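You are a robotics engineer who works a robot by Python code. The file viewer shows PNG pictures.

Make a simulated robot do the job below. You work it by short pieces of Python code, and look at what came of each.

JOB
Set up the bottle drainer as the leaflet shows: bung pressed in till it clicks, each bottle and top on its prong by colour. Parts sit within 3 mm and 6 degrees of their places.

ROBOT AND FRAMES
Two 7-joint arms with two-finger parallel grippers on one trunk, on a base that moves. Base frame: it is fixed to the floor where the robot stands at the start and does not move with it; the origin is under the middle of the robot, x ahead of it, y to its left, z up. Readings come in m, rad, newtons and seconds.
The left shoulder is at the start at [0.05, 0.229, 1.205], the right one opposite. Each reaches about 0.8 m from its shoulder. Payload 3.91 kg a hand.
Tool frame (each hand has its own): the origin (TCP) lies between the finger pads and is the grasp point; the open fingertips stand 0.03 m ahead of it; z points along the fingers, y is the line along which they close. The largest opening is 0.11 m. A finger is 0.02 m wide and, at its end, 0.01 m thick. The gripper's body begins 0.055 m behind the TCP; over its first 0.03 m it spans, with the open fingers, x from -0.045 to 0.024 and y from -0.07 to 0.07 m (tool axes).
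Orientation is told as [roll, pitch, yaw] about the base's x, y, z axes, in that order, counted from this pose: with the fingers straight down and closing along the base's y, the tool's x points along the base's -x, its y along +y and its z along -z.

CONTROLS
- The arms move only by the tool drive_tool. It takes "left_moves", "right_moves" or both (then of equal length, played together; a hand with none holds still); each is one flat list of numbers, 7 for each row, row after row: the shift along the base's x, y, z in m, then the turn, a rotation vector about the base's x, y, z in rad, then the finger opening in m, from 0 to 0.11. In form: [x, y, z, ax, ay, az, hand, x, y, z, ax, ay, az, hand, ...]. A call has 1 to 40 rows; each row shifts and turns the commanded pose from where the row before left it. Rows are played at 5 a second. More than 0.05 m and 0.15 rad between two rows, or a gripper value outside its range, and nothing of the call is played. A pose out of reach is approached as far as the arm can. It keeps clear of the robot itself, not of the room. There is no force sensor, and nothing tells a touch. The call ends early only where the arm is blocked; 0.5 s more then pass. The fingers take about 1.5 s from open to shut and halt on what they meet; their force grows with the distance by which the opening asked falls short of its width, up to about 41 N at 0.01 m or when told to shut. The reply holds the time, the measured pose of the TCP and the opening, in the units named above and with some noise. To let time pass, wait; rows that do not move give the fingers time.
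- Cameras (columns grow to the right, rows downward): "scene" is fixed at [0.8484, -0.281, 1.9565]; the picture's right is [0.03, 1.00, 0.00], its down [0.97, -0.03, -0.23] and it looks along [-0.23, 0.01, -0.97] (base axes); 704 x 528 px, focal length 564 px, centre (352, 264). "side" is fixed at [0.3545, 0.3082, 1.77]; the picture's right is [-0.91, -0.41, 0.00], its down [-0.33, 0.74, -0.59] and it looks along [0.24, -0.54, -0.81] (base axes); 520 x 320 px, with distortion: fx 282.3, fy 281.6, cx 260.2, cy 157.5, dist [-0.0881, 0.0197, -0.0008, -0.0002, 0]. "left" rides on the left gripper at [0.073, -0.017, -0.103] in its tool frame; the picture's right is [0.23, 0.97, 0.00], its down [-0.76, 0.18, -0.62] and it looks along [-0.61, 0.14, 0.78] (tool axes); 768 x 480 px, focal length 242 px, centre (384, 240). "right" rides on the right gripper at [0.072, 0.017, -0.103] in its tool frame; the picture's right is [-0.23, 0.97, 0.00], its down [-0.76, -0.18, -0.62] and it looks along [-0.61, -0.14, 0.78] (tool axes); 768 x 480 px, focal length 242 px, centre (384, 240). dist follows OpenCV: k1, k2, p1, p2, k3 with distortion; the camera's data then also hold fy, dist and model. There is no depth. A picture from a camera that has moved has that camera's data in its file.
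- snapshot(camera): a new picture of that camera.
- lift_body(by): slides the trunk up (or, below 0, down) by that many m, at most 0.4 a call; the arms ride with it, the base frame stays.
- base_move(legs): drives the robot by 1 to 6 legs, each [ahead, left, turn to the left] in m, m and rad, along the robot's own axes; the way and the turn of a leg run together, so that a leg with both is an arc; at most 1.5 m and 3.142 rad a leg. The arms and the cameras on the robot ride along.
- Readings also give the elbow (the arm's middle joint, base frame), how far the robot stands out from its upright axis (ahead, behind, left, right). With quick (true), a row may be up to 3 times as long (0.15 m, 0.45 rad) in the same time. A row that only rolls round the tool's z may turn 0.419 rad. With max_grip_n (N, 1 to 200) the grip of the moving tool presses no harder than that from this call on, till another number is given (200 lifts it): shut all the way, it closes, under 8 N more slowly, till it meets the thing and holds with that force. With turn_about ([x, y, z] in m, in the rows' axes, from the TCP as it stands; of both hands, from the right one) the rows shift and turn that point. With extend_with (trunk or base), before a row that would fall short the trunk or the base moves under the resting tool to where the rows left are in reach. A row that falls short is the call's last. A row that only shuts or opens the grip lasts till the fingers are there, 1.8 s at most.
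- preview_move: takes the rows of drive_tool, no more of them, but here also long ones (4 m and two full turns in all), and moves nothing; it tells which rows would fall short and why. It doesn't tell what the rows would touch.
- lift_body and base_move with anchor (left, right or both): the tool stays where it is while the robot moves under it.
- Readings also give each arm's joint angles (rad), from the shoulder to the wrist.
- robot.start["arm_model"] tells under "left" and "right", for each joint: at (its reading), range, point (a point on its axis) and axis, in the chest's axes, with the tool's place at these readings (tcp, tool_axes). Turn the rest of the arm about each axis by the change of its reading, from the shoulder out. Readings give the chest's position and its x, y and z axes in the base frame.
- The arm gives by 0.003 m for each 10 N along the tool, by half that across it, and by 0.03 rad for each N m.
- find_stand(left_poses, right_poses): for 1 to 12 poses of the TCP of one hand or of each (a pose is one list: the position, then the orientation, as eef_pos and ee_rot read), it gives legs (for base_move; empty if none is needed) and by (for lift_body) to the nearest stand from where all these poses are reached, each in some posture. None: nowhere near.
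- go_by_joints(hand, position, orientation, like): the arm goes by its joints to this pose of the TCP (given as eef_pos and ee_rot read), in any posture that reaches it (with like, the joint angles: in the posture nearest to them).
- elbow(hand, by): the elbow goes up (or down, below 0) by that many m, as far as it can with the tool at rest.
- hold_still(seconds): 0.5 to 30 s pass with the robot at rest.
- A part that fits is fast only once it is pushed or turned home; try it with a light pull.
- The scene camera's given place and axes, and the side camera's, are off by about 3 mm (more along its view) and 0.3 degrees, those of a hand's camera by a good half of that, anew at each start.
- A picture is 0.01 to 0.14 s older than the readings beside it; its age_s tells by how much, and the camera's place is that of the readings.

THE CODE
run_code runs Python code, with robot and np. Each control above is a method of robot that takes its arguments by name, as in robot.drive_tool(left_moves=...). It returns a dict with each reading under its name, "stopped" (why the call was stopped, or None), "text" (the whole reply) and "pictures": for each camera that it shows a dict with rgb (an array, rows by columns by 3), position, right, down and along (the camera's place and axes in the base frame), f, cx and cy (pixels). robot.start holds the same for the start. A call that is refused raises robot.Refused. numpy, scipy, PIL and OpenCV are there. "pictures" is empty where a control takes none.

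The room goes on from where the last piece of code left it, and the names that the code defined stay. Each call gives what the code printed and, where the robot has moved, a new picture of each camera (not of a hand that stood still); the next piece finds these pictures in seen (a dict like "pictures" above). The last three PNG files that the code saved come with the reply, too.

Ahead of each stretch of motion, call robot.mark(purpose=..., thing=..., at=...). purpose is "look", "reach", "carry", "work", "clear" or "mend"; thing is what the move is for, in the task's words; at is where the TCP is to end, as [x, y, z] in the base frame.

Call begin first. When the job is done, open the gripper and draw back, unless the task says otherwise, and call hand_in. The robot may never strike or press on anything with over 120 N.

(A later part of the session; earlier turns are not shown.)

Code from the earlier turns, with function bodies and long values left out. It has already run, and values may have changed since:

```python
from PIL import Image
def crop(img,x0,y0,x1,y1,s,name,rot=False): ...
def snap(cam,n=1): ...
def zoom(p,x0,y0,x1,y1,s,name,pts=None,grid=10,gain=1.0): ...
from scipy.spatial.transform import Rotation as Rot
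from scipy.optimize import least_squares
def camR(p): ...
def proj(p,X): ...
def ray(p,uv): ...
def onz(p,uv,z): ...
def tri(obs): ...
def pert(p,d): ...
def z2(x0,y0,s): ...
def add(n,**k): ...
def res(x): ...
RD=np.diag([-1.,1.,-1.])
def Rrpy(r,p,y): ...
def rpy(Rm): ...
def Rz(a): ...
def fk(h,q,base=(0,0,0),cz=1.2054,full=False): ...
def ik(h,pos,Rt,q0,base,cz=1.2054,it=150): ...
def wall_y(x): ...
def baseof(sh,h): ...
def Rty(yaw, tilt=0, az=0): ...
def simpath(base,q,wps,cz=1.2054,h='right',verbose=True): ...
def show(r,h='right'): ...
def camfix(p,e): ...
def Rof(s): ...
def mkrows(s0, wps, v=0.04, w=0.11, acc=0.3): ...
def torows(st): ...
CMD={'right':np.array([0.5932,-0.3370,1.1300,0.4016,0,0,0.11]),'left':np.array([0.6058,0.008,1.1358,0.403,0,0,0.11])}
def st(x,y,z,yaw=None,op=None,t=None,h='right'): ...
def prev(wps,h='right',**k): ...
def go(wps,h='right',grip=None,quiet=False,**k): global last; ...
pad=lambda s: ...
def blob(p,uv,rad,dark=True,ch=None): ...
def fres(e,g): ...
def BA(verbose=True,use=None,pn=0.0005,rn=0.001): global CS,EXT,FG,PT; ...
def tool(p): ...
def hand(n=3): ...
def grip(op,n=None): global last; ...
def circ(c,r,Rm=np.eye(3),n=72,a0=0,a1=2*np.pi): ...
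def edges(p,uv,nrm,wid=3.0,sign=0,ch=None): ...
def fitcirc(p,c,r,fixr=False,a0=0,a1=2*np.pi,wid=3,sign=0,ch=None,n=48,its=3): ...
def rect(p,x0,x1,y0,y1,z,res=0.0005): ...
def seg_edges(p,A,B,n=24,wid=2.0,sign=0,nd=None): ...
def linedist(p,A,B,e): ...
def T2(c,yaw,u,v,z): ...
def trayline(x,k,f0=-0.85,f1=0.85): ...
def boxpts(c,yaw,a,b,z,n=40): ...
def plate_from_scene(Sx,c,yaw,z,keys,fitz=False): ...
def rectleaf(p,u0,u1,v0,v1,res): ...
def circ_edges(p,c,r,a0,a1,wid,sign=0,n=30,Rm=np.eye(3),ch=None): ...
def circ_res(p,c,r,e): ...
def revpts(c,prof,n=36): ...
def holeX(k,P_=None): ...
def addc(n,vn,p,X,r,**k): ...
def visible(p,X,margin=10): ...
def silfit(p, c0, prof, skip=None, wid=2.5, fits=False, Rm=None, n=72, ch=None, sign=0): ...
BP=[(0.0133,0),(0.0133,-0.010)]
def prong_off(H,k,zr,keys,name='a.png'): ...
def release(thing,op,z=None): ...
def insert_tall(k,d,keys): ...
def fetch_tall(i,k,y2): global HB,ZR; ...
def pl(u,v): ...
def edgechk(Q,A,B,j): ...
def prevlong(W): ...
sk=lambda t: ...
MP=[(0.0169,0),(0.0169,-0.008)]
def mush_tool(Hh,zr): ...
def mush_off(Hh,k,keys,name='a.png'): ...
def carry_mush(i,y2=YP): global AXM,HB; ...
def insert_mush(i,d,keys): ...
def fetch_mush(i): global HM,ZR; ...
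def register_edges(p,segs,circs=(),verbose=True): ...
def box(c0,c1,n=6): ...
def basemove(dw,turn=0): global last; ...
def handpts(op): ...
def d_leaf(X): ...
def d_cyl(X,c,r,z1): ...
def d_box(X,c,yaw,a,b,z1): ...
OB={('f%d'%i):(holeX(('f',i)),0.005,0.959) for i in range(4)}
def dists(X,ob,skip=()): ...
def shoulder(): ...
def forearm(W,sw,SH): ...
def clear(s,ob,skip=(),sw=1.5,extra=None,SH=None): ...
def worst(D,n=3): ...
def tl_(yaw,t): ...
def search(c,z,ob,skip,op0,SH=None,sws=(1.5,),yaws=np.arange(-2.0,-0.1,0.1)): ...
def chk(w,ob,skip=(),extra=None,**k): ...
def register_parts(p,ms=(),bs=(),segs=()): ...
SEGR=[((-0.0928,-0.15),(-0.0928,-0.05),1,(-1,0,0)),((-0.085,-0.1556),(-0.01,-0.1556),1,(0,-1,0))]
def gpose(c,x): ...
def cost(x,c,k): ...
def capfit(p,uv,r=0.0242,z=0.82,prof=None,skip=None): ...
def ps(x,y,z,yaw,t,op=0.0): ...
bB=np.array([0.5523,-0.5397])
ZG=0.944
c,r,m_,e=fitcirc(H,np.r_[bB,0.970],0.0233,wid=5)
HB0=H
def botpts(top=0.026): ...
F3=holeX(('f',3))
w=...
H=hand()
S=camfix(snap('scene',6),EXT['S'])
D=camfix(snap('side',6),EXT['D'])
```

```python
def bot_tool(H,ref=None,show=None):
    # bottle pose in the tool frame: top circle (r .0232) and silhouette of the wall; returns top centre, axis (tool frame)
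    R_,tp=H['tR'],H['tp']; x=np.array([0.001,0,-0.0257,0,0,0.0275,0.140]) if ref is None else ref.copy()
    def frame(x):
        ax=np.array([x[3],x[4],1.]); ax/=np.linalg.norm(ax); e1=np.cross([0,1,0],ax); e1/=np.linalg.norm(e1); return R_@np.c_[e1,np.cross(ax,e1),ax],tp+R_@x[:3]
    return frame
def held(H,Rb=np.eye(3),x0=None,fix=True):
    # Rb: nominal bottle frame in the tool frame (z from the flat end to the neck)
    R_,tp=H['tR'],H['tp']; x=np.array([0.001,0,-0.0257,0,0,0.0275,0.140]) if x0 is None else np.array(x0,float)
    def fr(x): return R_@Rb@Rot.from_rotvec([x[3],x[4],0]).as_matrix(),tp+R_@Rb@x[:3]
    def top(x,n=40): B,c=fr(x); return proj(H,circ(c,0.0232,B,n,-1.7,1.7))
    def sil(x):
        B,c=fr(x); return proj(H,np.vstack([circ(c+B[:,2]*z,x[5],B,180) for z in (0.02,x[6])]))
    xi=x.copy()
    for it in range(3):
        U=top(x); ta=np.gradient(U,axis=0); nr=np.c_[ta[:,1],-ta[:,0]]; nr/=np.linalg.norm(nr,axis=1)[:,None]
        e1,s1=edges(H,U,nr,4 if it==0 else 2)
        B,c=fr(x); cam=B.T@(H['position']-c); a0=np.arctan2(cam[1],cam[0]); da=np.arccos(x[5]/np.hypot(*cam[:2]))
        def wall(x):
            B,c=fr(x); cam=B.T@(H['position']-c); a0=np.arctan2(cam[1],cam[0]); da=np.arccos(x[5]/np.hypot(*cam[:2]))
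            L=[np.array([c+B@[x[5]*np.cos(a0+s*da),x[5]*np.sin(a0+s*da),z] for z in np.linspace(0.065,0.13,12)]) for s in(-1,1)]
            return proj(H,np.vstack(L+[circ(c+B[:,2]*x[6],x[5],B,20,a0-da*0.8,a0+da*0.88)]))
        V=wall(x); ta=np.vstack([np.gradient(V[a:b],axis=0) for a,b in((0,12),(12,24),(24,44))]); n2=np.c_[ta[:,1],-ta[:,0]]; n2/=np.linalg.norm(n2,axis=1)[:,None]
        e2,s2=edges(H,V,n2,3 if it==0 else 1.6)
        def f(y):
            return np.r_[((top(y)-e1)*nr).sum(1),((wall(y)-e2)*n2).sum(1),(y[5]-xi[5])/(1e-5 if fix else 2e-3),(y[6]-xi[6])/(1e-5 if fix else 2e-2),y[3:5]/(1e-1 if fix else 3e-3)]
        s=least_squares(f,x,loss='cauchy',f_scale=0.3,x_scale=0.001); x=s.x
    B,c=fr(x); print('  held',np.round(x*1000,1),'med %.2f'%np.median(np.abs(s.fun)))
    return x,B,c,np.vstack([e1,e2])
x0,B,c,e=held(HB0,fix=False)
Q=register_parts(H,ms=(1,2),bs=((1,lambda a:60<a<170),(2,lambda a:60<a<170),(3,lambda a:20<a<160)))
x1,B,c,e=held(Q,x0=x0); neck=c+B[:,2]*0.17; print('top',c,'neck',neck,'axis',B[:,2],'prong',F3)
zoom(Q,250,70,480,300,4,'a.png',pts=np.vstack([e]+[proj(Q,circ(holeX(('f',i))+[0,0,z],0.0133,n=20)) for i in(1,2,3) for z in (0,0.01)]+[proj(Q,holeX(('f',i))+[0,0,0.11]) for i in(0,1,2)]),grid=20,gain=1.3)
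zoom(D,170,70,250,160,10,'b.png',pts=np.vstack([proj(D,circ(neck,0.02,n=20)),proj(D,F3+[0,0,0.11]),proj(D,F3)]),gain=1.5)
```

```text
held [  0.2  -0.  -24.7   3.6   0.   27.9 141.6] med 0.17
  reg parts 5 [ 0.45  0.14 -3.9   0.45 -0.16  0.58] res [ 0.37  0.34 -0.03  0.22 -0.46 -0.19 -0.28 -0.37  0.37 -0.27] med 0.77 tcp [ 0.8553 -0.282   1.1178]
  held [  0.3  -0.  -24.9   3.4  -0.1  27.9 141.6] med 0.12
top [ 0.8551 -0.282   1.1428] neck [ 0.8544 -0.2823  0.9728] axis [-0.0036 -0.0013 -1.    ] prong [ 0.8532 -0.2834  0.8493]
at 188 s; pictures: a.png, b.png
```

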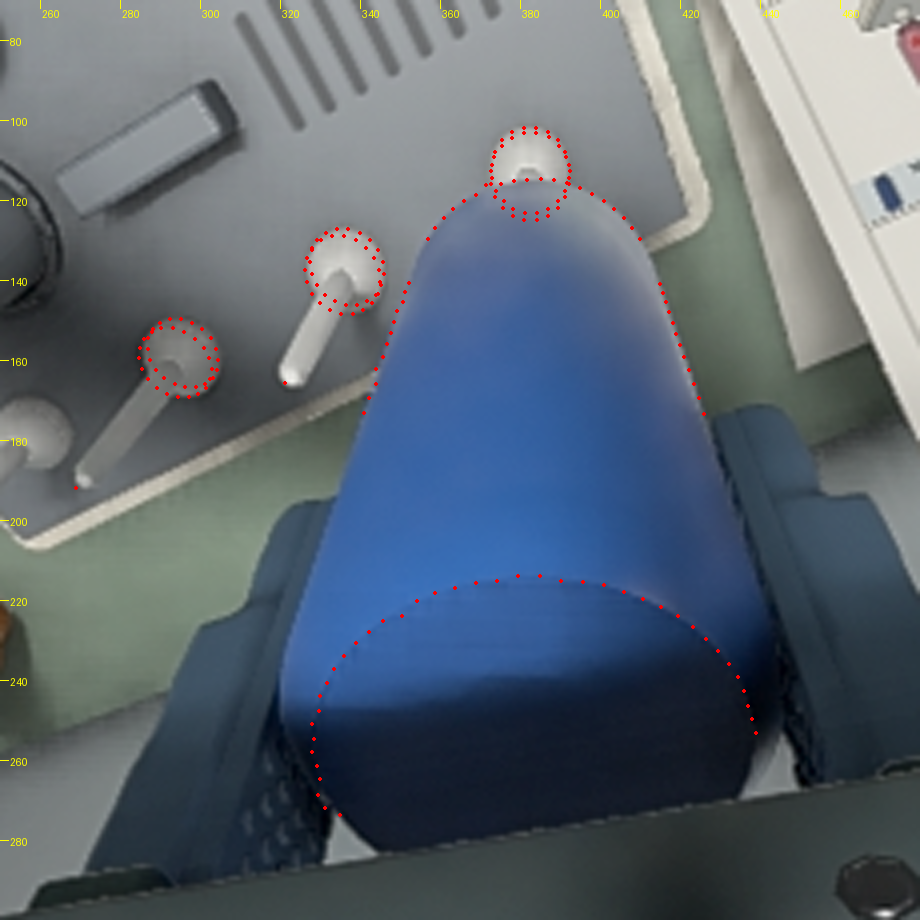

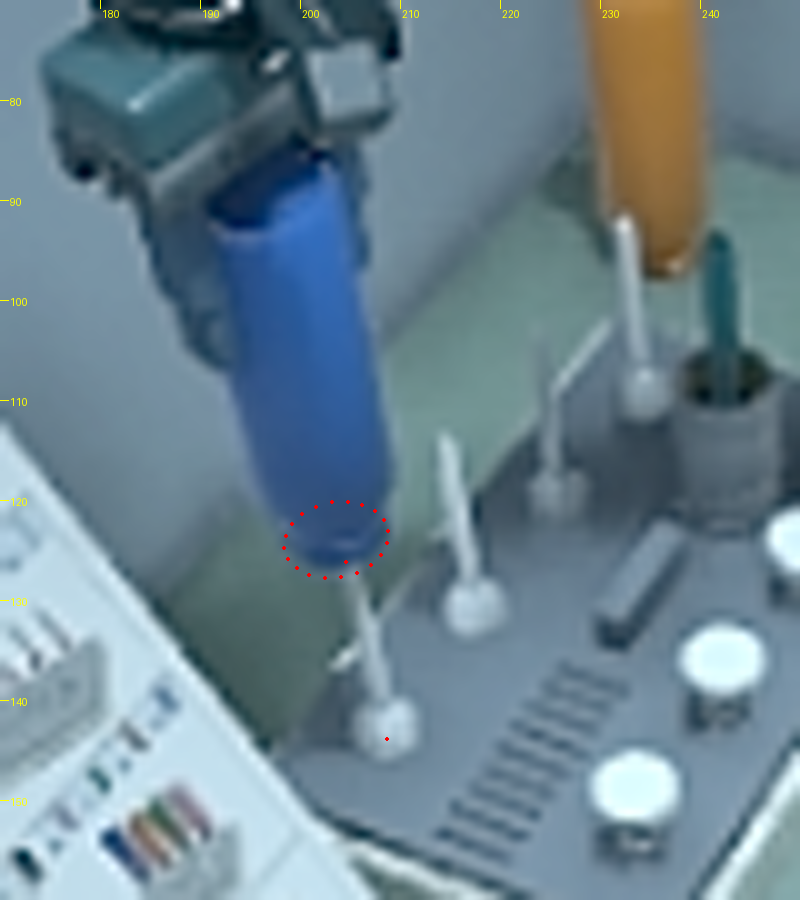

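```python
c0=CMD['right'].copy(); dx=F3[:2]-neck[:2]; print(dx)
go([(st(c0[0]+dx[0],c0[1]+dx[1],1.10),0.008,0.6),(st(c0[0]+dx[0],c0[1]+dx[1],1.008),0,0.6)])
H=hand()
Q=register_parts(H,ms=(),bs=((0,lambda a:80<a<190),(1,lambda a:80<a<190),(2,lambda a:70<a<180)))
x1,B,c,e=held(Q,x0=x0); neck=c+B[:,2]*0.17; print('top',c,'neck',neck,'axis',B[:,2],'prong',F3)
Image.fromarray(H['rgb']).resize((1536,960),Image.BICUBIC).save('h.png')
zoom(Q,180,50,500,300,3,'a.png',pts=np.vstack([e]+[proj(Q,circ(holeX(('f',i))+[0,0,z],0.0133,n=20)) for i in(0,1,2) for z in (0,0.01)]+[proj(Q,holeX(('f',i))+[0,0,0.11]) for i in(0,1,2)]),grid=20,gain=1.3)
```

```text
[-0.0013 -0.0012]
t 189.5 stopped None pos [0.8549, -0.283, 1.008] rot [0.001, 0.004, -0.245] w 0.0535
  q [1.246, 1.196, -1.173, 1.646, -1.677, 1.676, -2.072] elbow [0.639, -0.4893, 1.1715] base [0.2791, -0.0861, 0.406] chest [0.2756, -0.0876, 1.2039]
  err mm [3.0021 1.6084 0.    ] rot err mrad [1.9495 3.6331 4.998 ]
  cam-tcp [ 0.8549 -0.2824  1.0078] err mm [ 3.0043  2.182  -0.1732] rot [2.06   4.6346 3.7392]
  reg parts 3 [-0.37  0.04 -0.12  0.01  0.21  0.49] res [ 0.52  0.15 -0.54  0.21  0.   -0.76] med 0.91 tcp [ 0.8545 -0.2823  1.0077]
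  held [  0.1  -0.1 -24.7   2.8   0.3  27.9 141.6] med 0.11
top [ 0.8545 -0.2824  1.0324] neck [ 0.8535 -0.2825  0.8624] axis [-0.0058 -0.0006 -1.    ] prong [ 0.8532 -0.2834  0.8493]
at 190 s; pictures: scene, right, side, h.png, a.png
```

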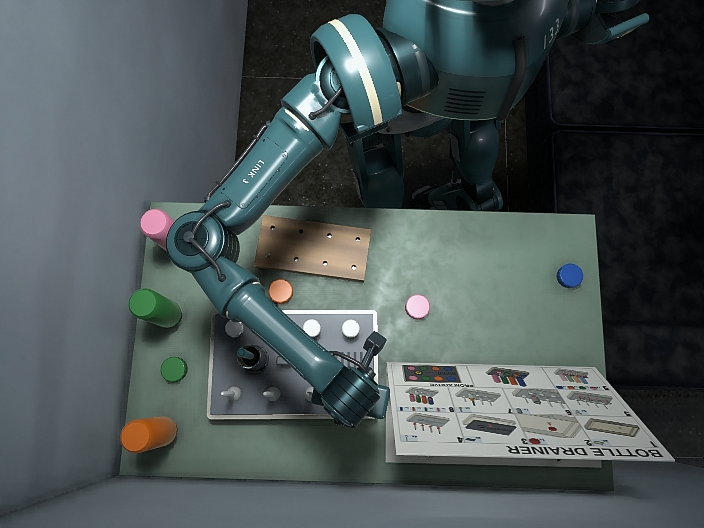

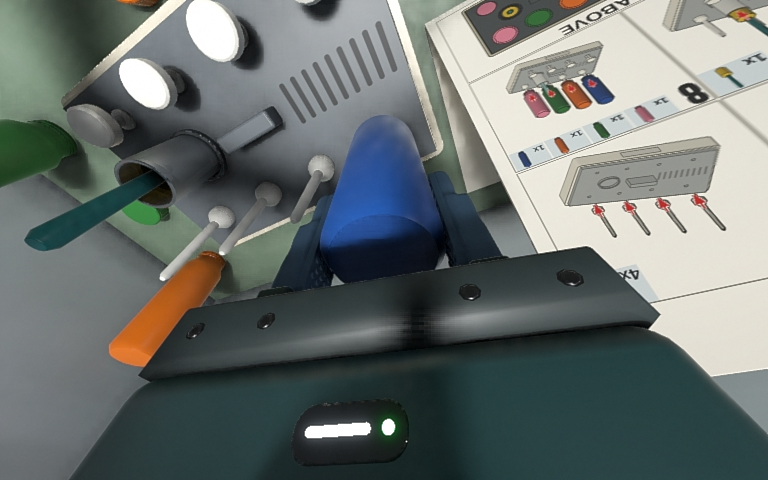

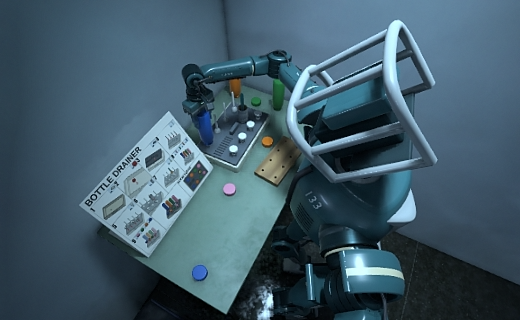

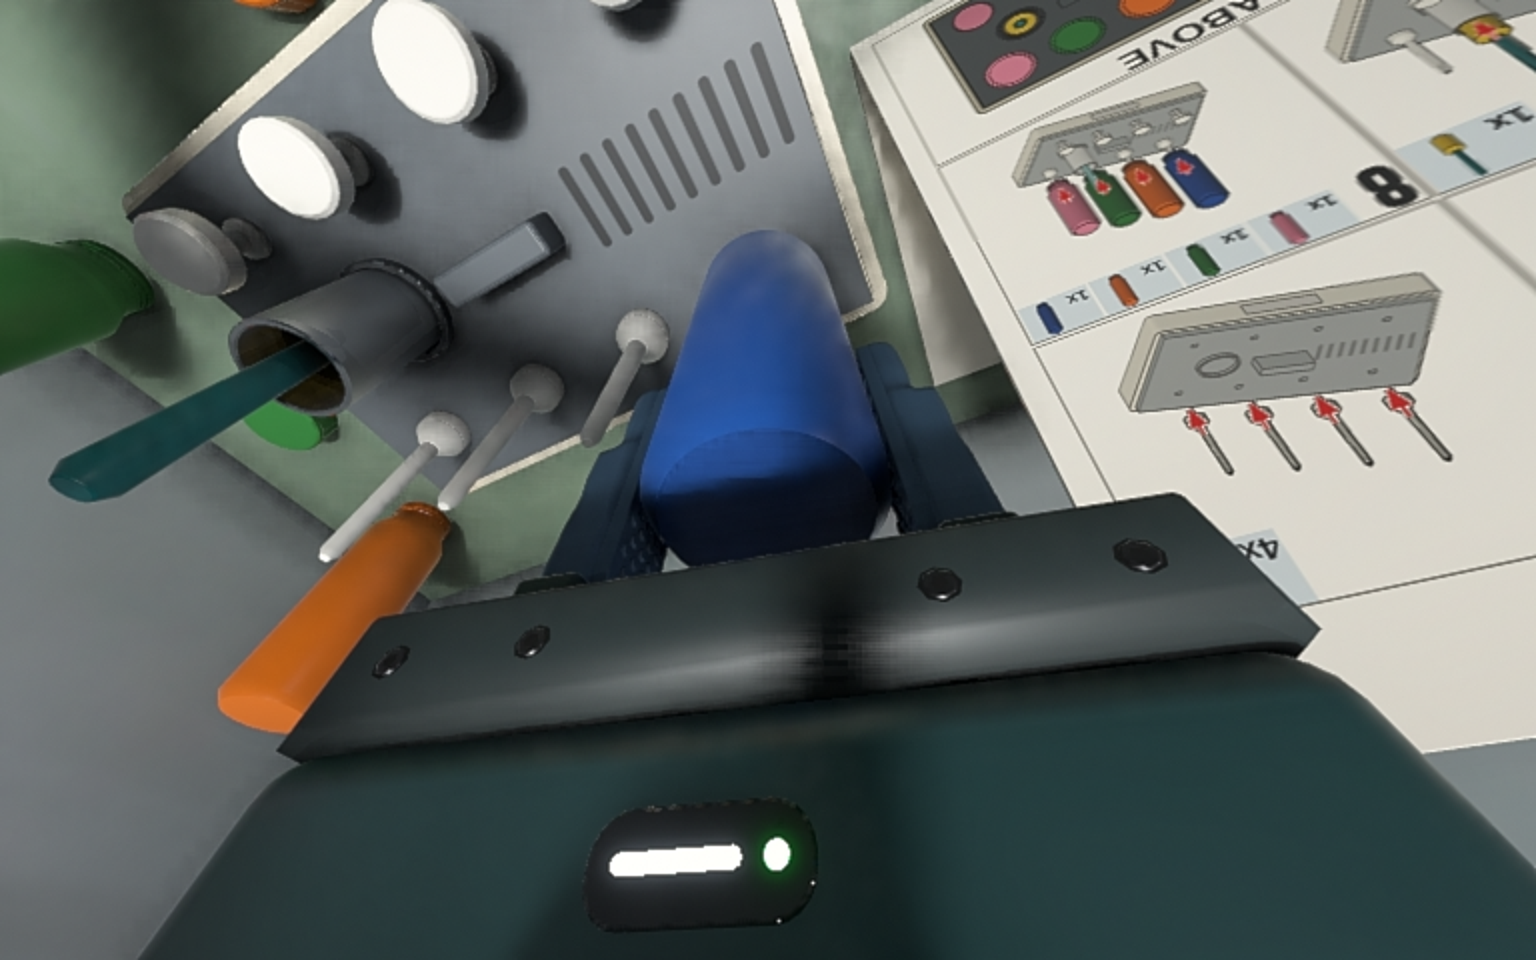

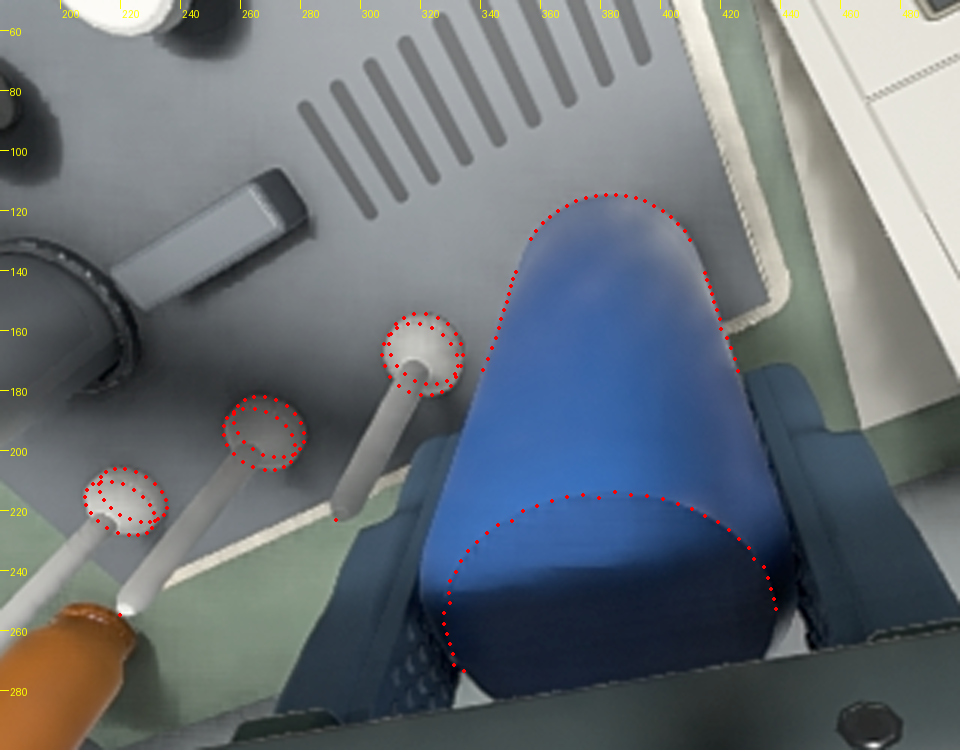

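```python
c0=CMD['right'].copy()
go([(st(c0[0]-0.0005,c0[1]-0.0008,0.9930),0,0.25)])
H=hand()
x1,B,c,e=held(H,x0=x0); neck=c+B[:,2]*0.17; print('top',c,'neck',neck,'axis',B[:,2],'prong',F3)
D=camfix(snap('side',6),EXT['D'])
zoom(D,170,80,250,170,10,'b.png',pts=np.vstack([proj(D,circ(F3,0.02,n=20))]),gain=1.5)
```

```text
t 190.4 stopped None pos [0.8543, -0.2836, 0.9936] rot [0.001, 0.004, -0.247] w 0.0535
  q [1.216, 1.197, -1.183, 1.648, -1.689, 1.639, -2.072] elbow [0.6361, -0.4885, 1.1651] base [0.2791, -0.0861, 0.406] chest [0.2756, -0.0877, 1.204]
  err mm [2.9021 1.8084 0.6   ] rot err mrad [1.9531 3.6312 2.998 ]
  cam-tcp [ 0.8545 -0.2832  0.9938] err mm [3.1127 2.2119 0.8462] rot [-0.3107  2.5109  3.3648]
  held [  0.1  -0.1 -24.6   2.7   0.1  27.9 141.6] med 0.14
top [ 0.8545 -0.2833  1.0184] neck [ 0.8539 -0.2838  0.8484] axis [-0.0033 -0.0029 -1.    ] prong [ 0.8532 -0.2834  0.8493]
at 190 s; pictures: scene, right, side, b.png
```

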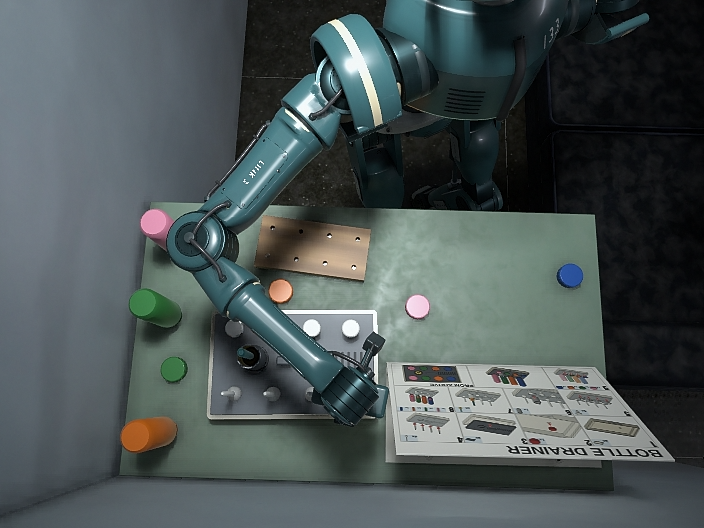

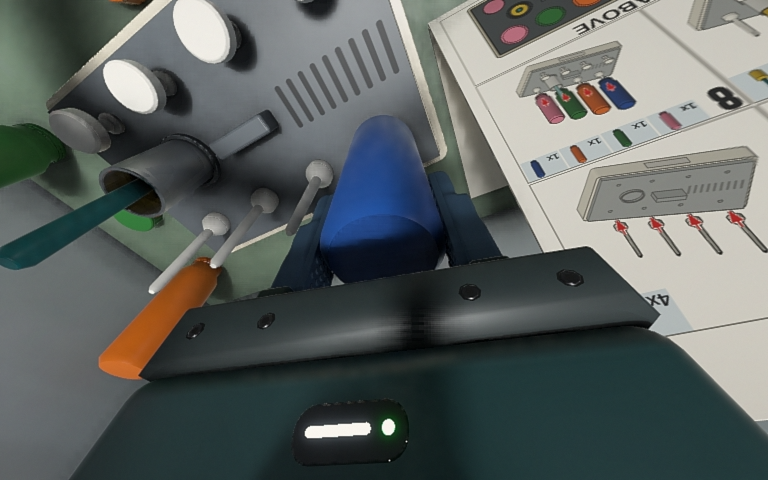

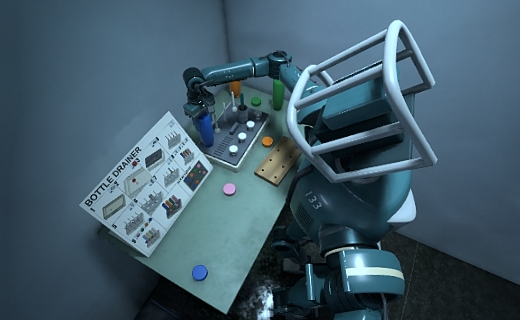

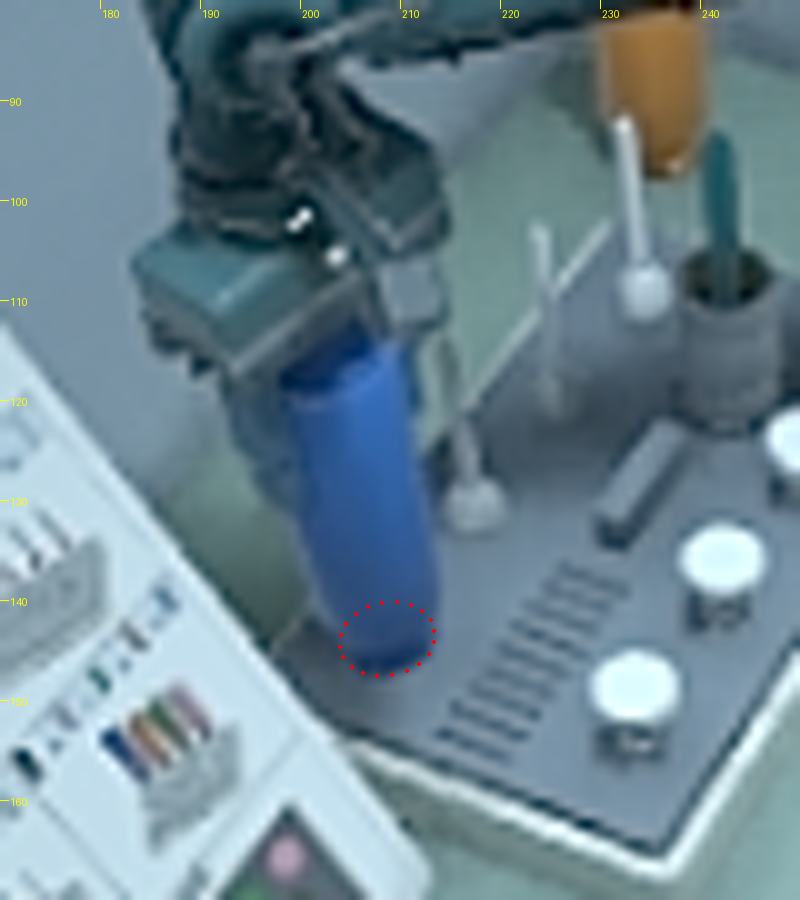

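```python
OB['bB']=(np.r_[F3[:2],1.02],0.0285,1.021)
c0=CMD['right'].copy(); bO=np.array([0.9115,-0.6468]); TO=0.25; YO=-0.7
w=[(st(c0[0],c0[1],c0[2]+0.002,op=0.068),0,1),(st(c0[0],c0[1],1.08,op=0.072),0.025,0.8),(ps(0.875,-0.48,1.085,-0.5,0.14,0.076),0.05,1),(ps(bO[0]-0.005,bO[1]+0.004,1.03,YO,TO,0.078),0,0.9)]
chk(w,OB,skip=('bB',)); chk(w,OB)
w2=w+[(ps(bO[0],bO[1],0.944,YO,TO,0.07),0,0.6)]
chk(w2,OB,skip=('bB','bO')); prev(w2)
F2=holeX(('f',2))
for y in(-0.7,-0.9,-1.1,-1.3):
    D_,d,E=clear(ps(F2[0],F2[1],0.994,y,TO,0.068),OB,skip=('f2',)); print(y,worst(D_,4),d)
```

```text
path 20 rows, dmax 0.568, f3 0.005 f2 0.025 bO 0.030 leaf 0.033 rwall 0.045
  path 20 rows, dmax 0.568, bB -0.027 f3 0.005 f2 0.025 bO 0.030 leaf 0.033
  path 24 rows, dmax 0.579, f3 0.005 f2 0.027 leaf 0.031 rwall 0.041 farwall 0.045
24 rows: every row is in reach
-0.7 bB 0.003 f1 0.028 f3 0.041 brush 0.073 0.4074907097993213
-0.9 bB 0.010 f1 0.036 f3 0.049 brush 0.073 0.41345552558768556
-1.1 bB 0.019 f1 0.044 f3 0.057 cup 0.074 0.4208288651316803
-1.3 bB 0.021 f1 0.051 f3 0.063 cup 0.077 0.42925263593647517
at 190 s; pictures: scene, side
```

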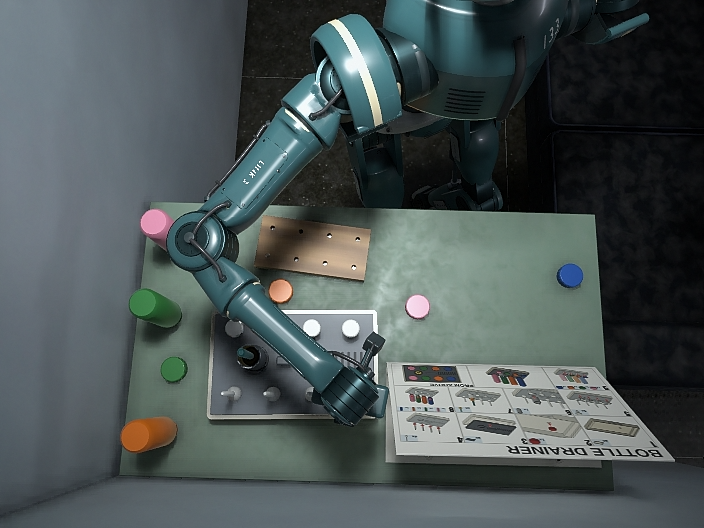

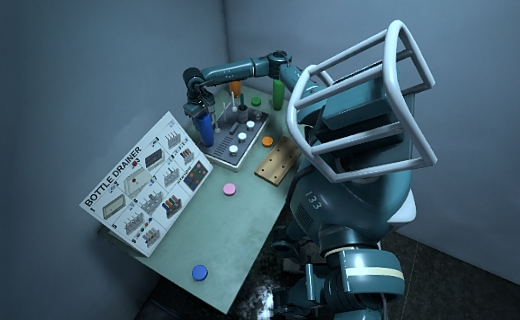

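```python
CMD['right'][:3]+=[0.0029,0.002,0.0003]; CMD['right'][3]+=0.004; CMD['right'][4:6]+=[0.001,0.0035]
c0=CMD['right'].copy()
release('blue bottle',0.068,z=c0[2])
w=[(st(c0[0],c0[1],1.09,op=0.072),0.025,0.8),(ps(0.875,-0.48,1.09,-0.5,0.14,0.076),0.05,1),(ps(bO[0]-0.005,bO[1]+0.004,1.03,YO,TO,0.078),0,0.9)]
assert chk(w,OB,skip=('f3',))>0.004
robot.mark(purpose='reach',thing='orange bottle',at=[float(bO[0]),float(bO[1]),0.944])
go(w)
H=hand()
c,r,m_,e=fitcirc(H,np.r_[bO,0.9693],0.0232,wid=4); print(c,r,m_)
zoom(H,280,100,500,300,4,'a.png',pts=e,grid=20,gain=1.5)
S=camfix(snap('scene',6),EXT['S'])
cb_,r,m_,e=fitcirc(S,np.r_[F3[:2],1.0186],0.0232,wid=1.5); print('blue top',cb_,r,m_,'prong',F3)
zoom(S,300,360,400,440,10,'b.png',pts=np.vstack([e,proj(S,np.r_[F3[:2],1.0186])]),gain=1.3)
```

```text
path 15 rows, dmax 0.568, bB 0.005 f2 0.024 leaf 0.027 bO 0.030 rwall 0.045
t 195.8 stopped None pos [0.9048, -0.6414, 1.0285] rot [-0.004, -0.253, -0.693] w 0.0772
  q [1.201, 1.466, -1.087, 0.909, -1.803, 1.421, -2.611] elbow [0.5795, -0.5396, 1.1959] base [0.2791, -0.0861, 0.406] chest [0.2756, -0.0877, 1.2039]
  err mm [-1.7  1.4 -1.5] rot err mrad [-4.8965  0.1841  6.0046]
  cam-tcp [ 0.9056 -0.6421  1.0286] err mm [-0.8724  0.7355 -1.4082] rot [-7.1149 -2.0466  6.044 ]
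[ 0.9123 -0.6471  0.9693] 0.022891382822810204 0.09424382295184809
blue top [ 0.854  -0.2837  1.0186] 0.023275521780127564 0.5305622638904061 prong [ 0.8532 -0.2834  0.8493]
at 197 s; pictures: scene, right, side, a.png, b.png
```

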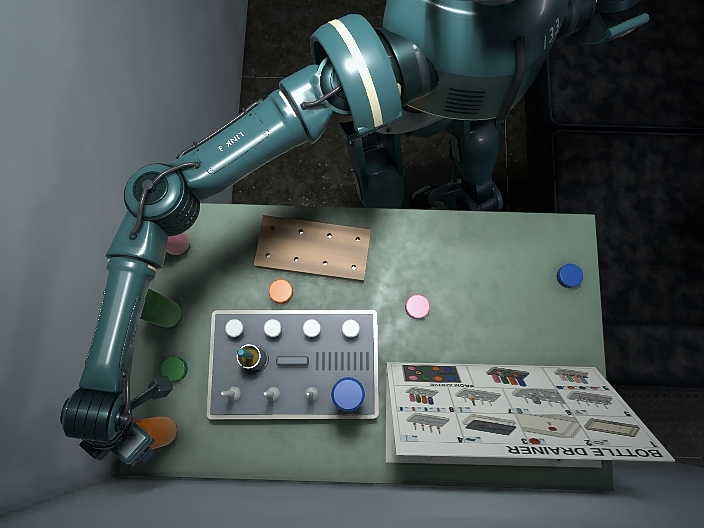

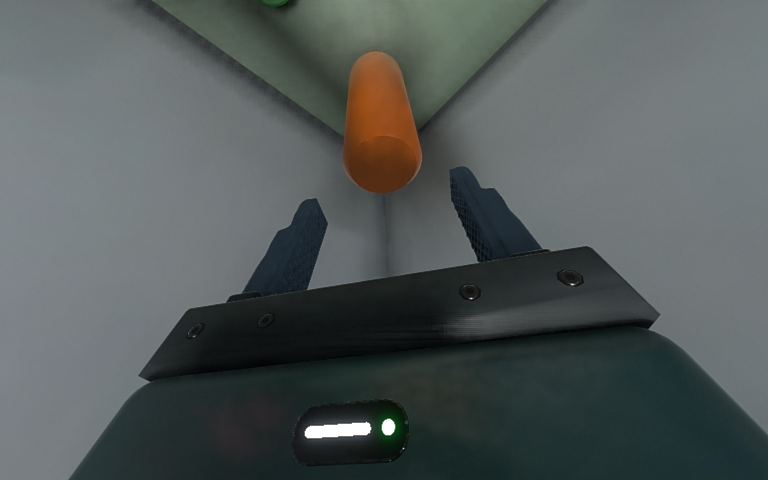

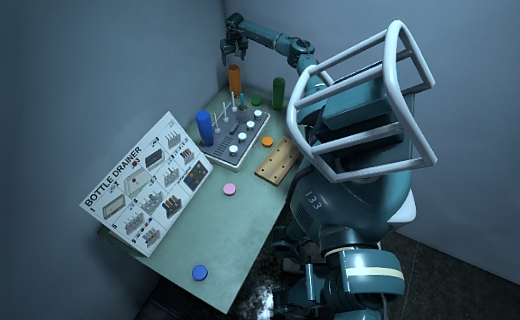

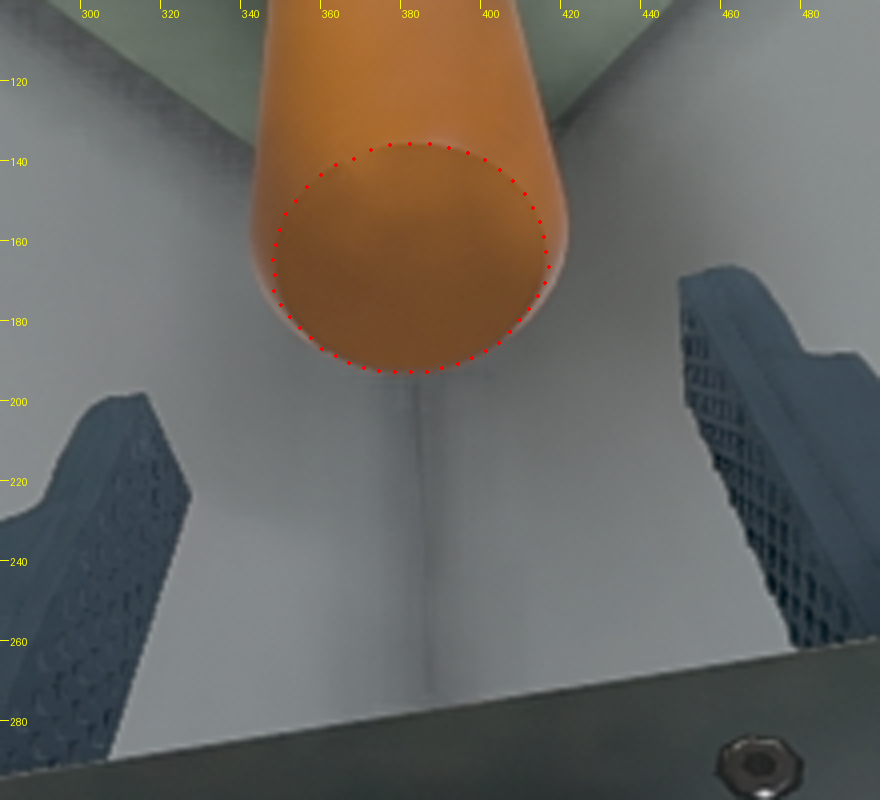

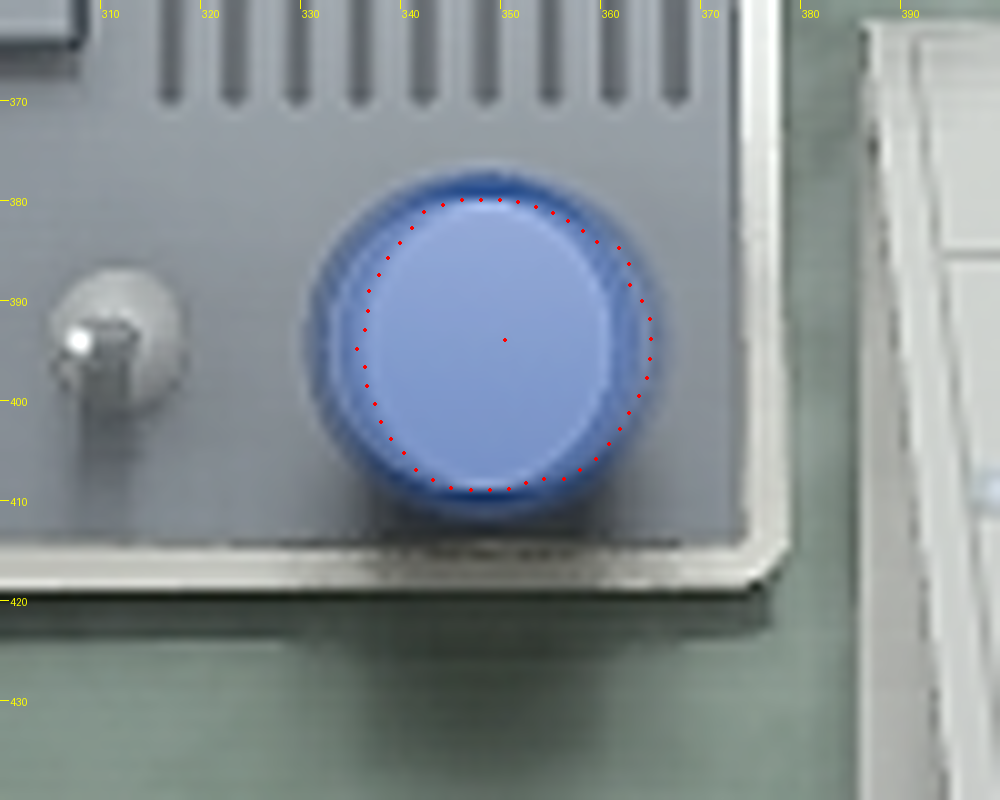

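```python
import time
def topfit(S,c0,z=1.0186):
    c=np.r_[c0[:2],z]
    for wid in (3,1.5): c,r,m_,e=fitcirc(S,c,0.0232,fixr=True,wid=wid,sign=-1)
    return c,m_,e
for i in range(14):
    r=robot.snapshot(camera='scene'); p=dict(r['pictures']['scene']); p['f32']=p['rgb'].astype(np.float32); p=camfix(p,EXT['S'])
    c,m_,e=topfit(p,F3); print(r.get('time',r.get('t')),np.round((c-F3)[:2]*1000,1),round(m_,2))
    if i>6: time.sleep(0.3)
zoom(p,300,360,400,440,10,'b.png',pts=np.vstack([e,proj(p,np.r_[F3[:2],1.0186])]),gain=1.3)
```

```text
None [ 0.6 -4. ] 0.15
None [ 0.6 -4. ] 0.15
None [ 0.6 -4. ] 0.16
None [ 0.6 -4. ] 0.15
None [ 0.6 -4. ] 0.16
None [ 0.6 -4. ] 0.16
None [ 0.6 -4. ] 0.16
None [ 0.6 -4. ] 0.16
None [ 0.6 -4. ] 0.15
None [ 0.6 -4. ] 0.15
None [ 0.6 -4. ] 0.16
None [ 0.6 -4. ] 0.15
None [ 0.6 -4. ] 0.15
None [ 0.6 -4. ] 0.16
at 197 s; pictures: b.png
```

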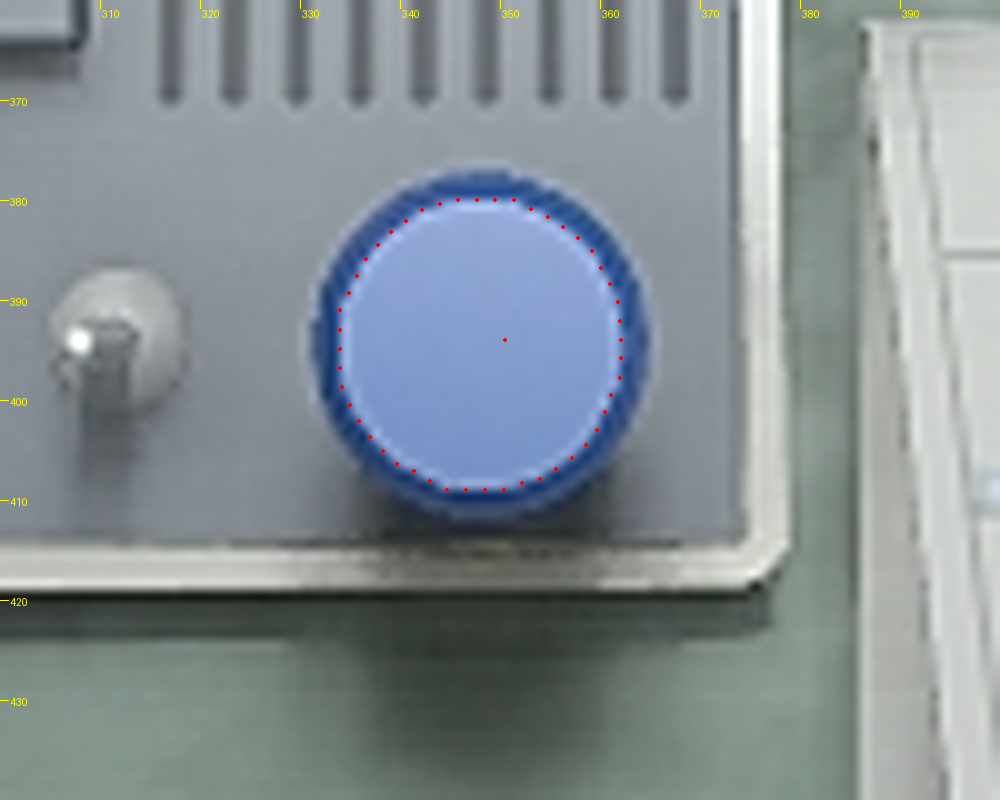

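```python
bO=np.array([0.9123,-0.6471]); er=np.array([-0.0012,0.001,-0.0014])
go([(ps(bO[0]-er[0]-0.001,bO[1]-er[1]+0.001,0.99,YO,TO,0.076),0.01,0.7),(ps(bO[0]-er[0],bO[1]-er[1],0.9445-er[2],YO,TO,0.068),0,0.6)])
grip(0.0,20)
H=hand(); HO0=H
RbO=Rof(CMD['right']).T@Rz(YO)@RD
xO,B,c,e=held(H,RbO,x0=x0*[1,1,1,0,0,1,1]); print('top',c,'axis',B[:,2])
zoom(H,250,20,530,320,3,'a.png',pts=e,grid=20,gain=1.5)
for i in range(6):
    p=camfix(snap('scene',1),EXT['S']); c,m_,e=topfit(p,F3); print(np.round((c-F3)[:2]*1000,1),round(m_,2))
```

```text
t 198.8 stopped None pos [0.9123, -0.6471, 0.9448] rot [-0.007, -0.254, -0.698] w 0.068
  q [1.061, 1.386, -1.203, 0.773, -1.665, 1.19, -2.639] elbow [0.5927, -0.5277, 1.176] base [0.2791, -0.0861, 0.406] chest [0.2757, -0.0879, 1.2068]
  err mm [-1.2  1.  -1.1] rot err mrad [-7.763   1.3     0.2546]
t 199.7 stopped None pos [0.9122, -0.6472, 0.9448] rot [-0.006, -0.255, -0.698] w 0.0536
  q [1.061, 1.386, -1.203, 0.773, -1.665, 1.19, -2.637] elbow [0.5914, -0.5295, 1.1773] base [0.2791, -0.0861, 0.406] chest [0.2757, -0.0879, 1.2068]
  cam-tcp [ 0.9126 -0.6467  0.9451] err mm [-0.9339  1.4105 -0.8054] rot [-4.4071 -0.5121 -1.1359]
  held [  0.3  -0.1 -24.1  -0.4   1.3  27.9 141.6] med 0.12
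top [ 0.9123 -0.6465  0.9692] axis [-0.0002 -0.0032 -1.    ]
[ 0.6 -2.6] 0.17
[ 0.6 -2.6] 0.17
[ 0.6 -2.6] 0.18
[ 0.6 -2.6] 0.17
[ 0.6 -2.6] 0.17
[ 0.6 -2.6] 0.17
at 200 s; pictures: scene, right, side, a.png
```

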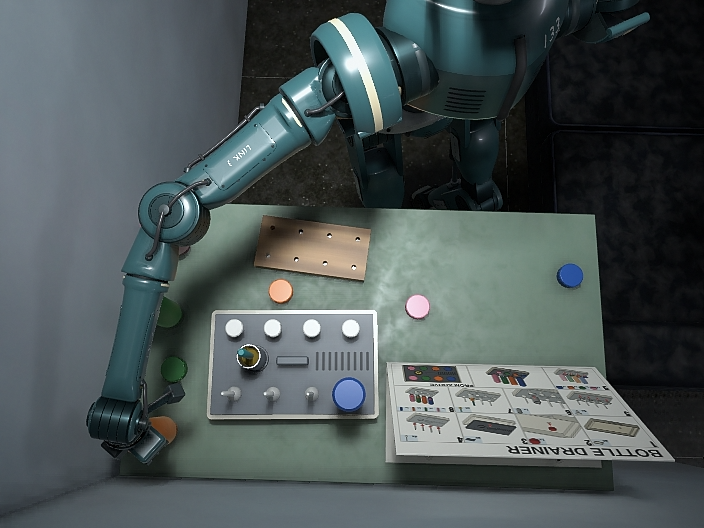

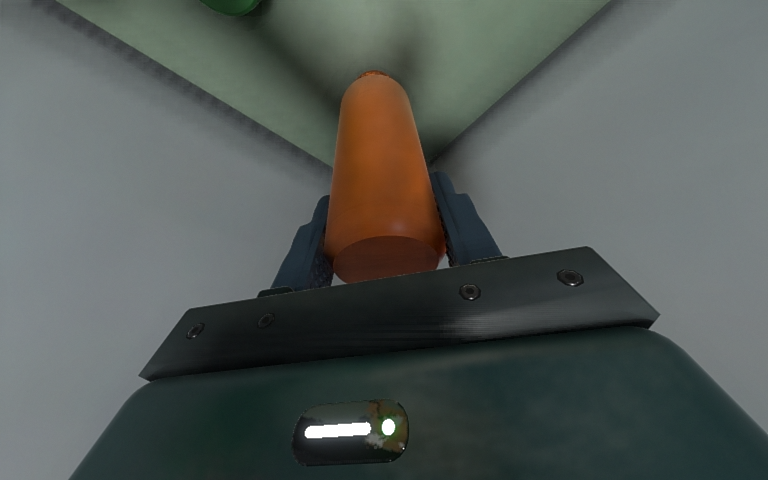

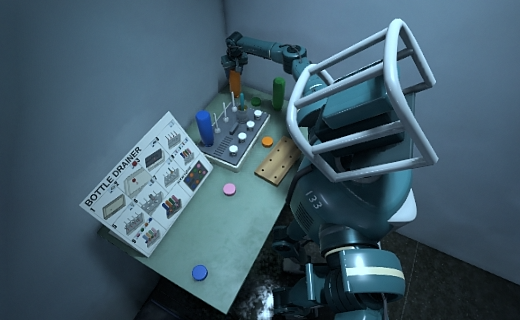

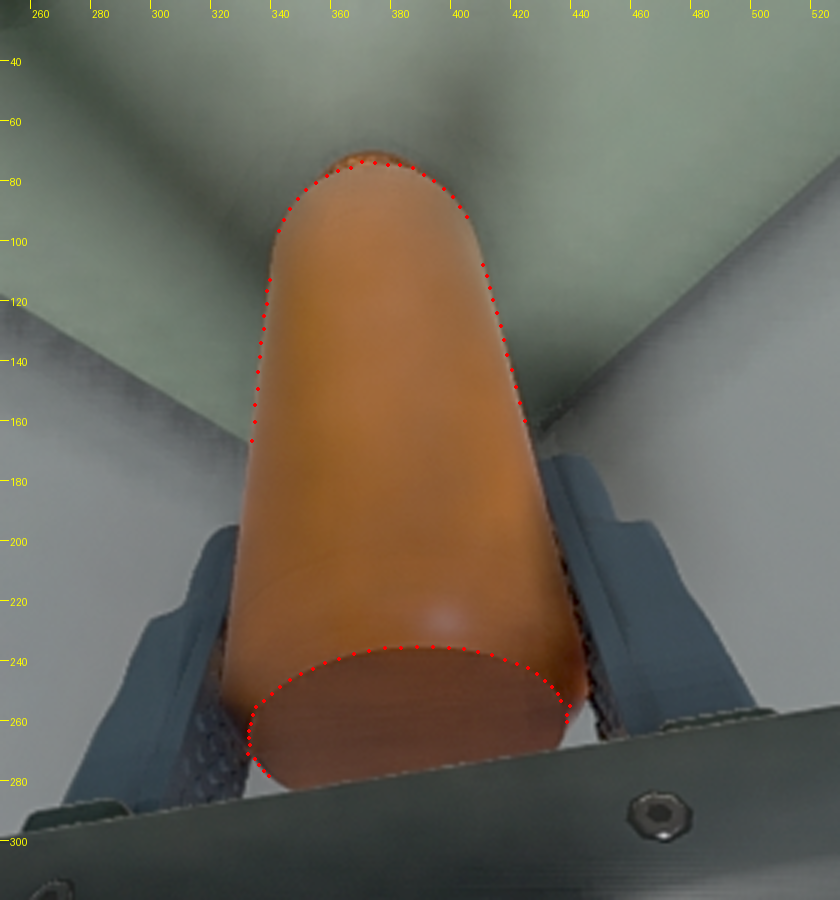

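```python
def botx(Rb,top=0.025): return botpts(top)@Rb.T
YP2=-1.12
w=[(ps(0.9105,-0.644,1.06,YO,TO),0.035,0.85),(ps(0.89,-0.56,1.128,-0.8,TO),0.04,1),(ps(F2[0]+0.0007,F2[1]-0.0005,1.122,YP2,TO),0,0.8)]
OB['bB']=(np.r_[F3[0],F3[1]-0.002,1.02],0.0285,1.021)
CMD['right'][6]=0.054; w=[(np.r_[a[:6],0.054],b_,c_) for a,b_,c_ in w]
m=chk(w,OB,skip=('bO',),extra=botx(RbO)); CMD['right'][6]=0; w=[(np.r_[a[:6],0.0],b_,c_) for a,b_,c_ in w]; prev(w)
assert m>0.012
robot.mark(purpose='carry',thing='orange bottle onto its tall prong',at=[float(F2[0]),float(F2[1]),0.994])
go(w)
H=hand()
x1,B,c,e=held(H,RbO,x0=xO); neck=c+B[:,2]*0.17; print('top',c,'neck',neck,'axis',B[:,2],'prong',F2)
Image.fromarray(H['rgb']).resize((1536,960),Image.BICUBIC).save('h.png')
```

```text
path 15 rows, dmax 0.581, bB 0.016 f2 0.018 f1 0.020 f0 0.023 rwall 0.040
15 rows: every row is in reach
t 203.2 stopped None pos [0.8502, -0.3587, 1.1207] rot [-0.001, -0.254, -1.112] w 0.0538
  q [1.422, 1.279, -1.07, 1.705, -1.829, 2.012, -1.314] elbow [0.6225, -0.5049, 1.1992] base [0.2791, -0.0861, 0.406] chest [0.2751, -0.087, 1.2057]
  err mm [-1.4424 -0.9324 -1.3   ] rot err mrad [-4.0188 -0.8871  7.7506]
  cam-tcp [ 0.8508 -0.358   1.1225] err mm [-0.8047 -0.2809  0.5166] rot [-7.0523 -0.8913  7.5451]
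  held [ -0.1  -0.2 -23.8   0.    3.8  27.9 141.6] med 0.18
top [ 0.8507 -0.358   1.1463] neck [ 0.8505 -0.3587  0.9763] axis [-0.0008 -0.0036 -1.    ] prong [ 0.8509 -0.3573  0.8493]
at 203 s; pictures: scene, right, side, h.png
```

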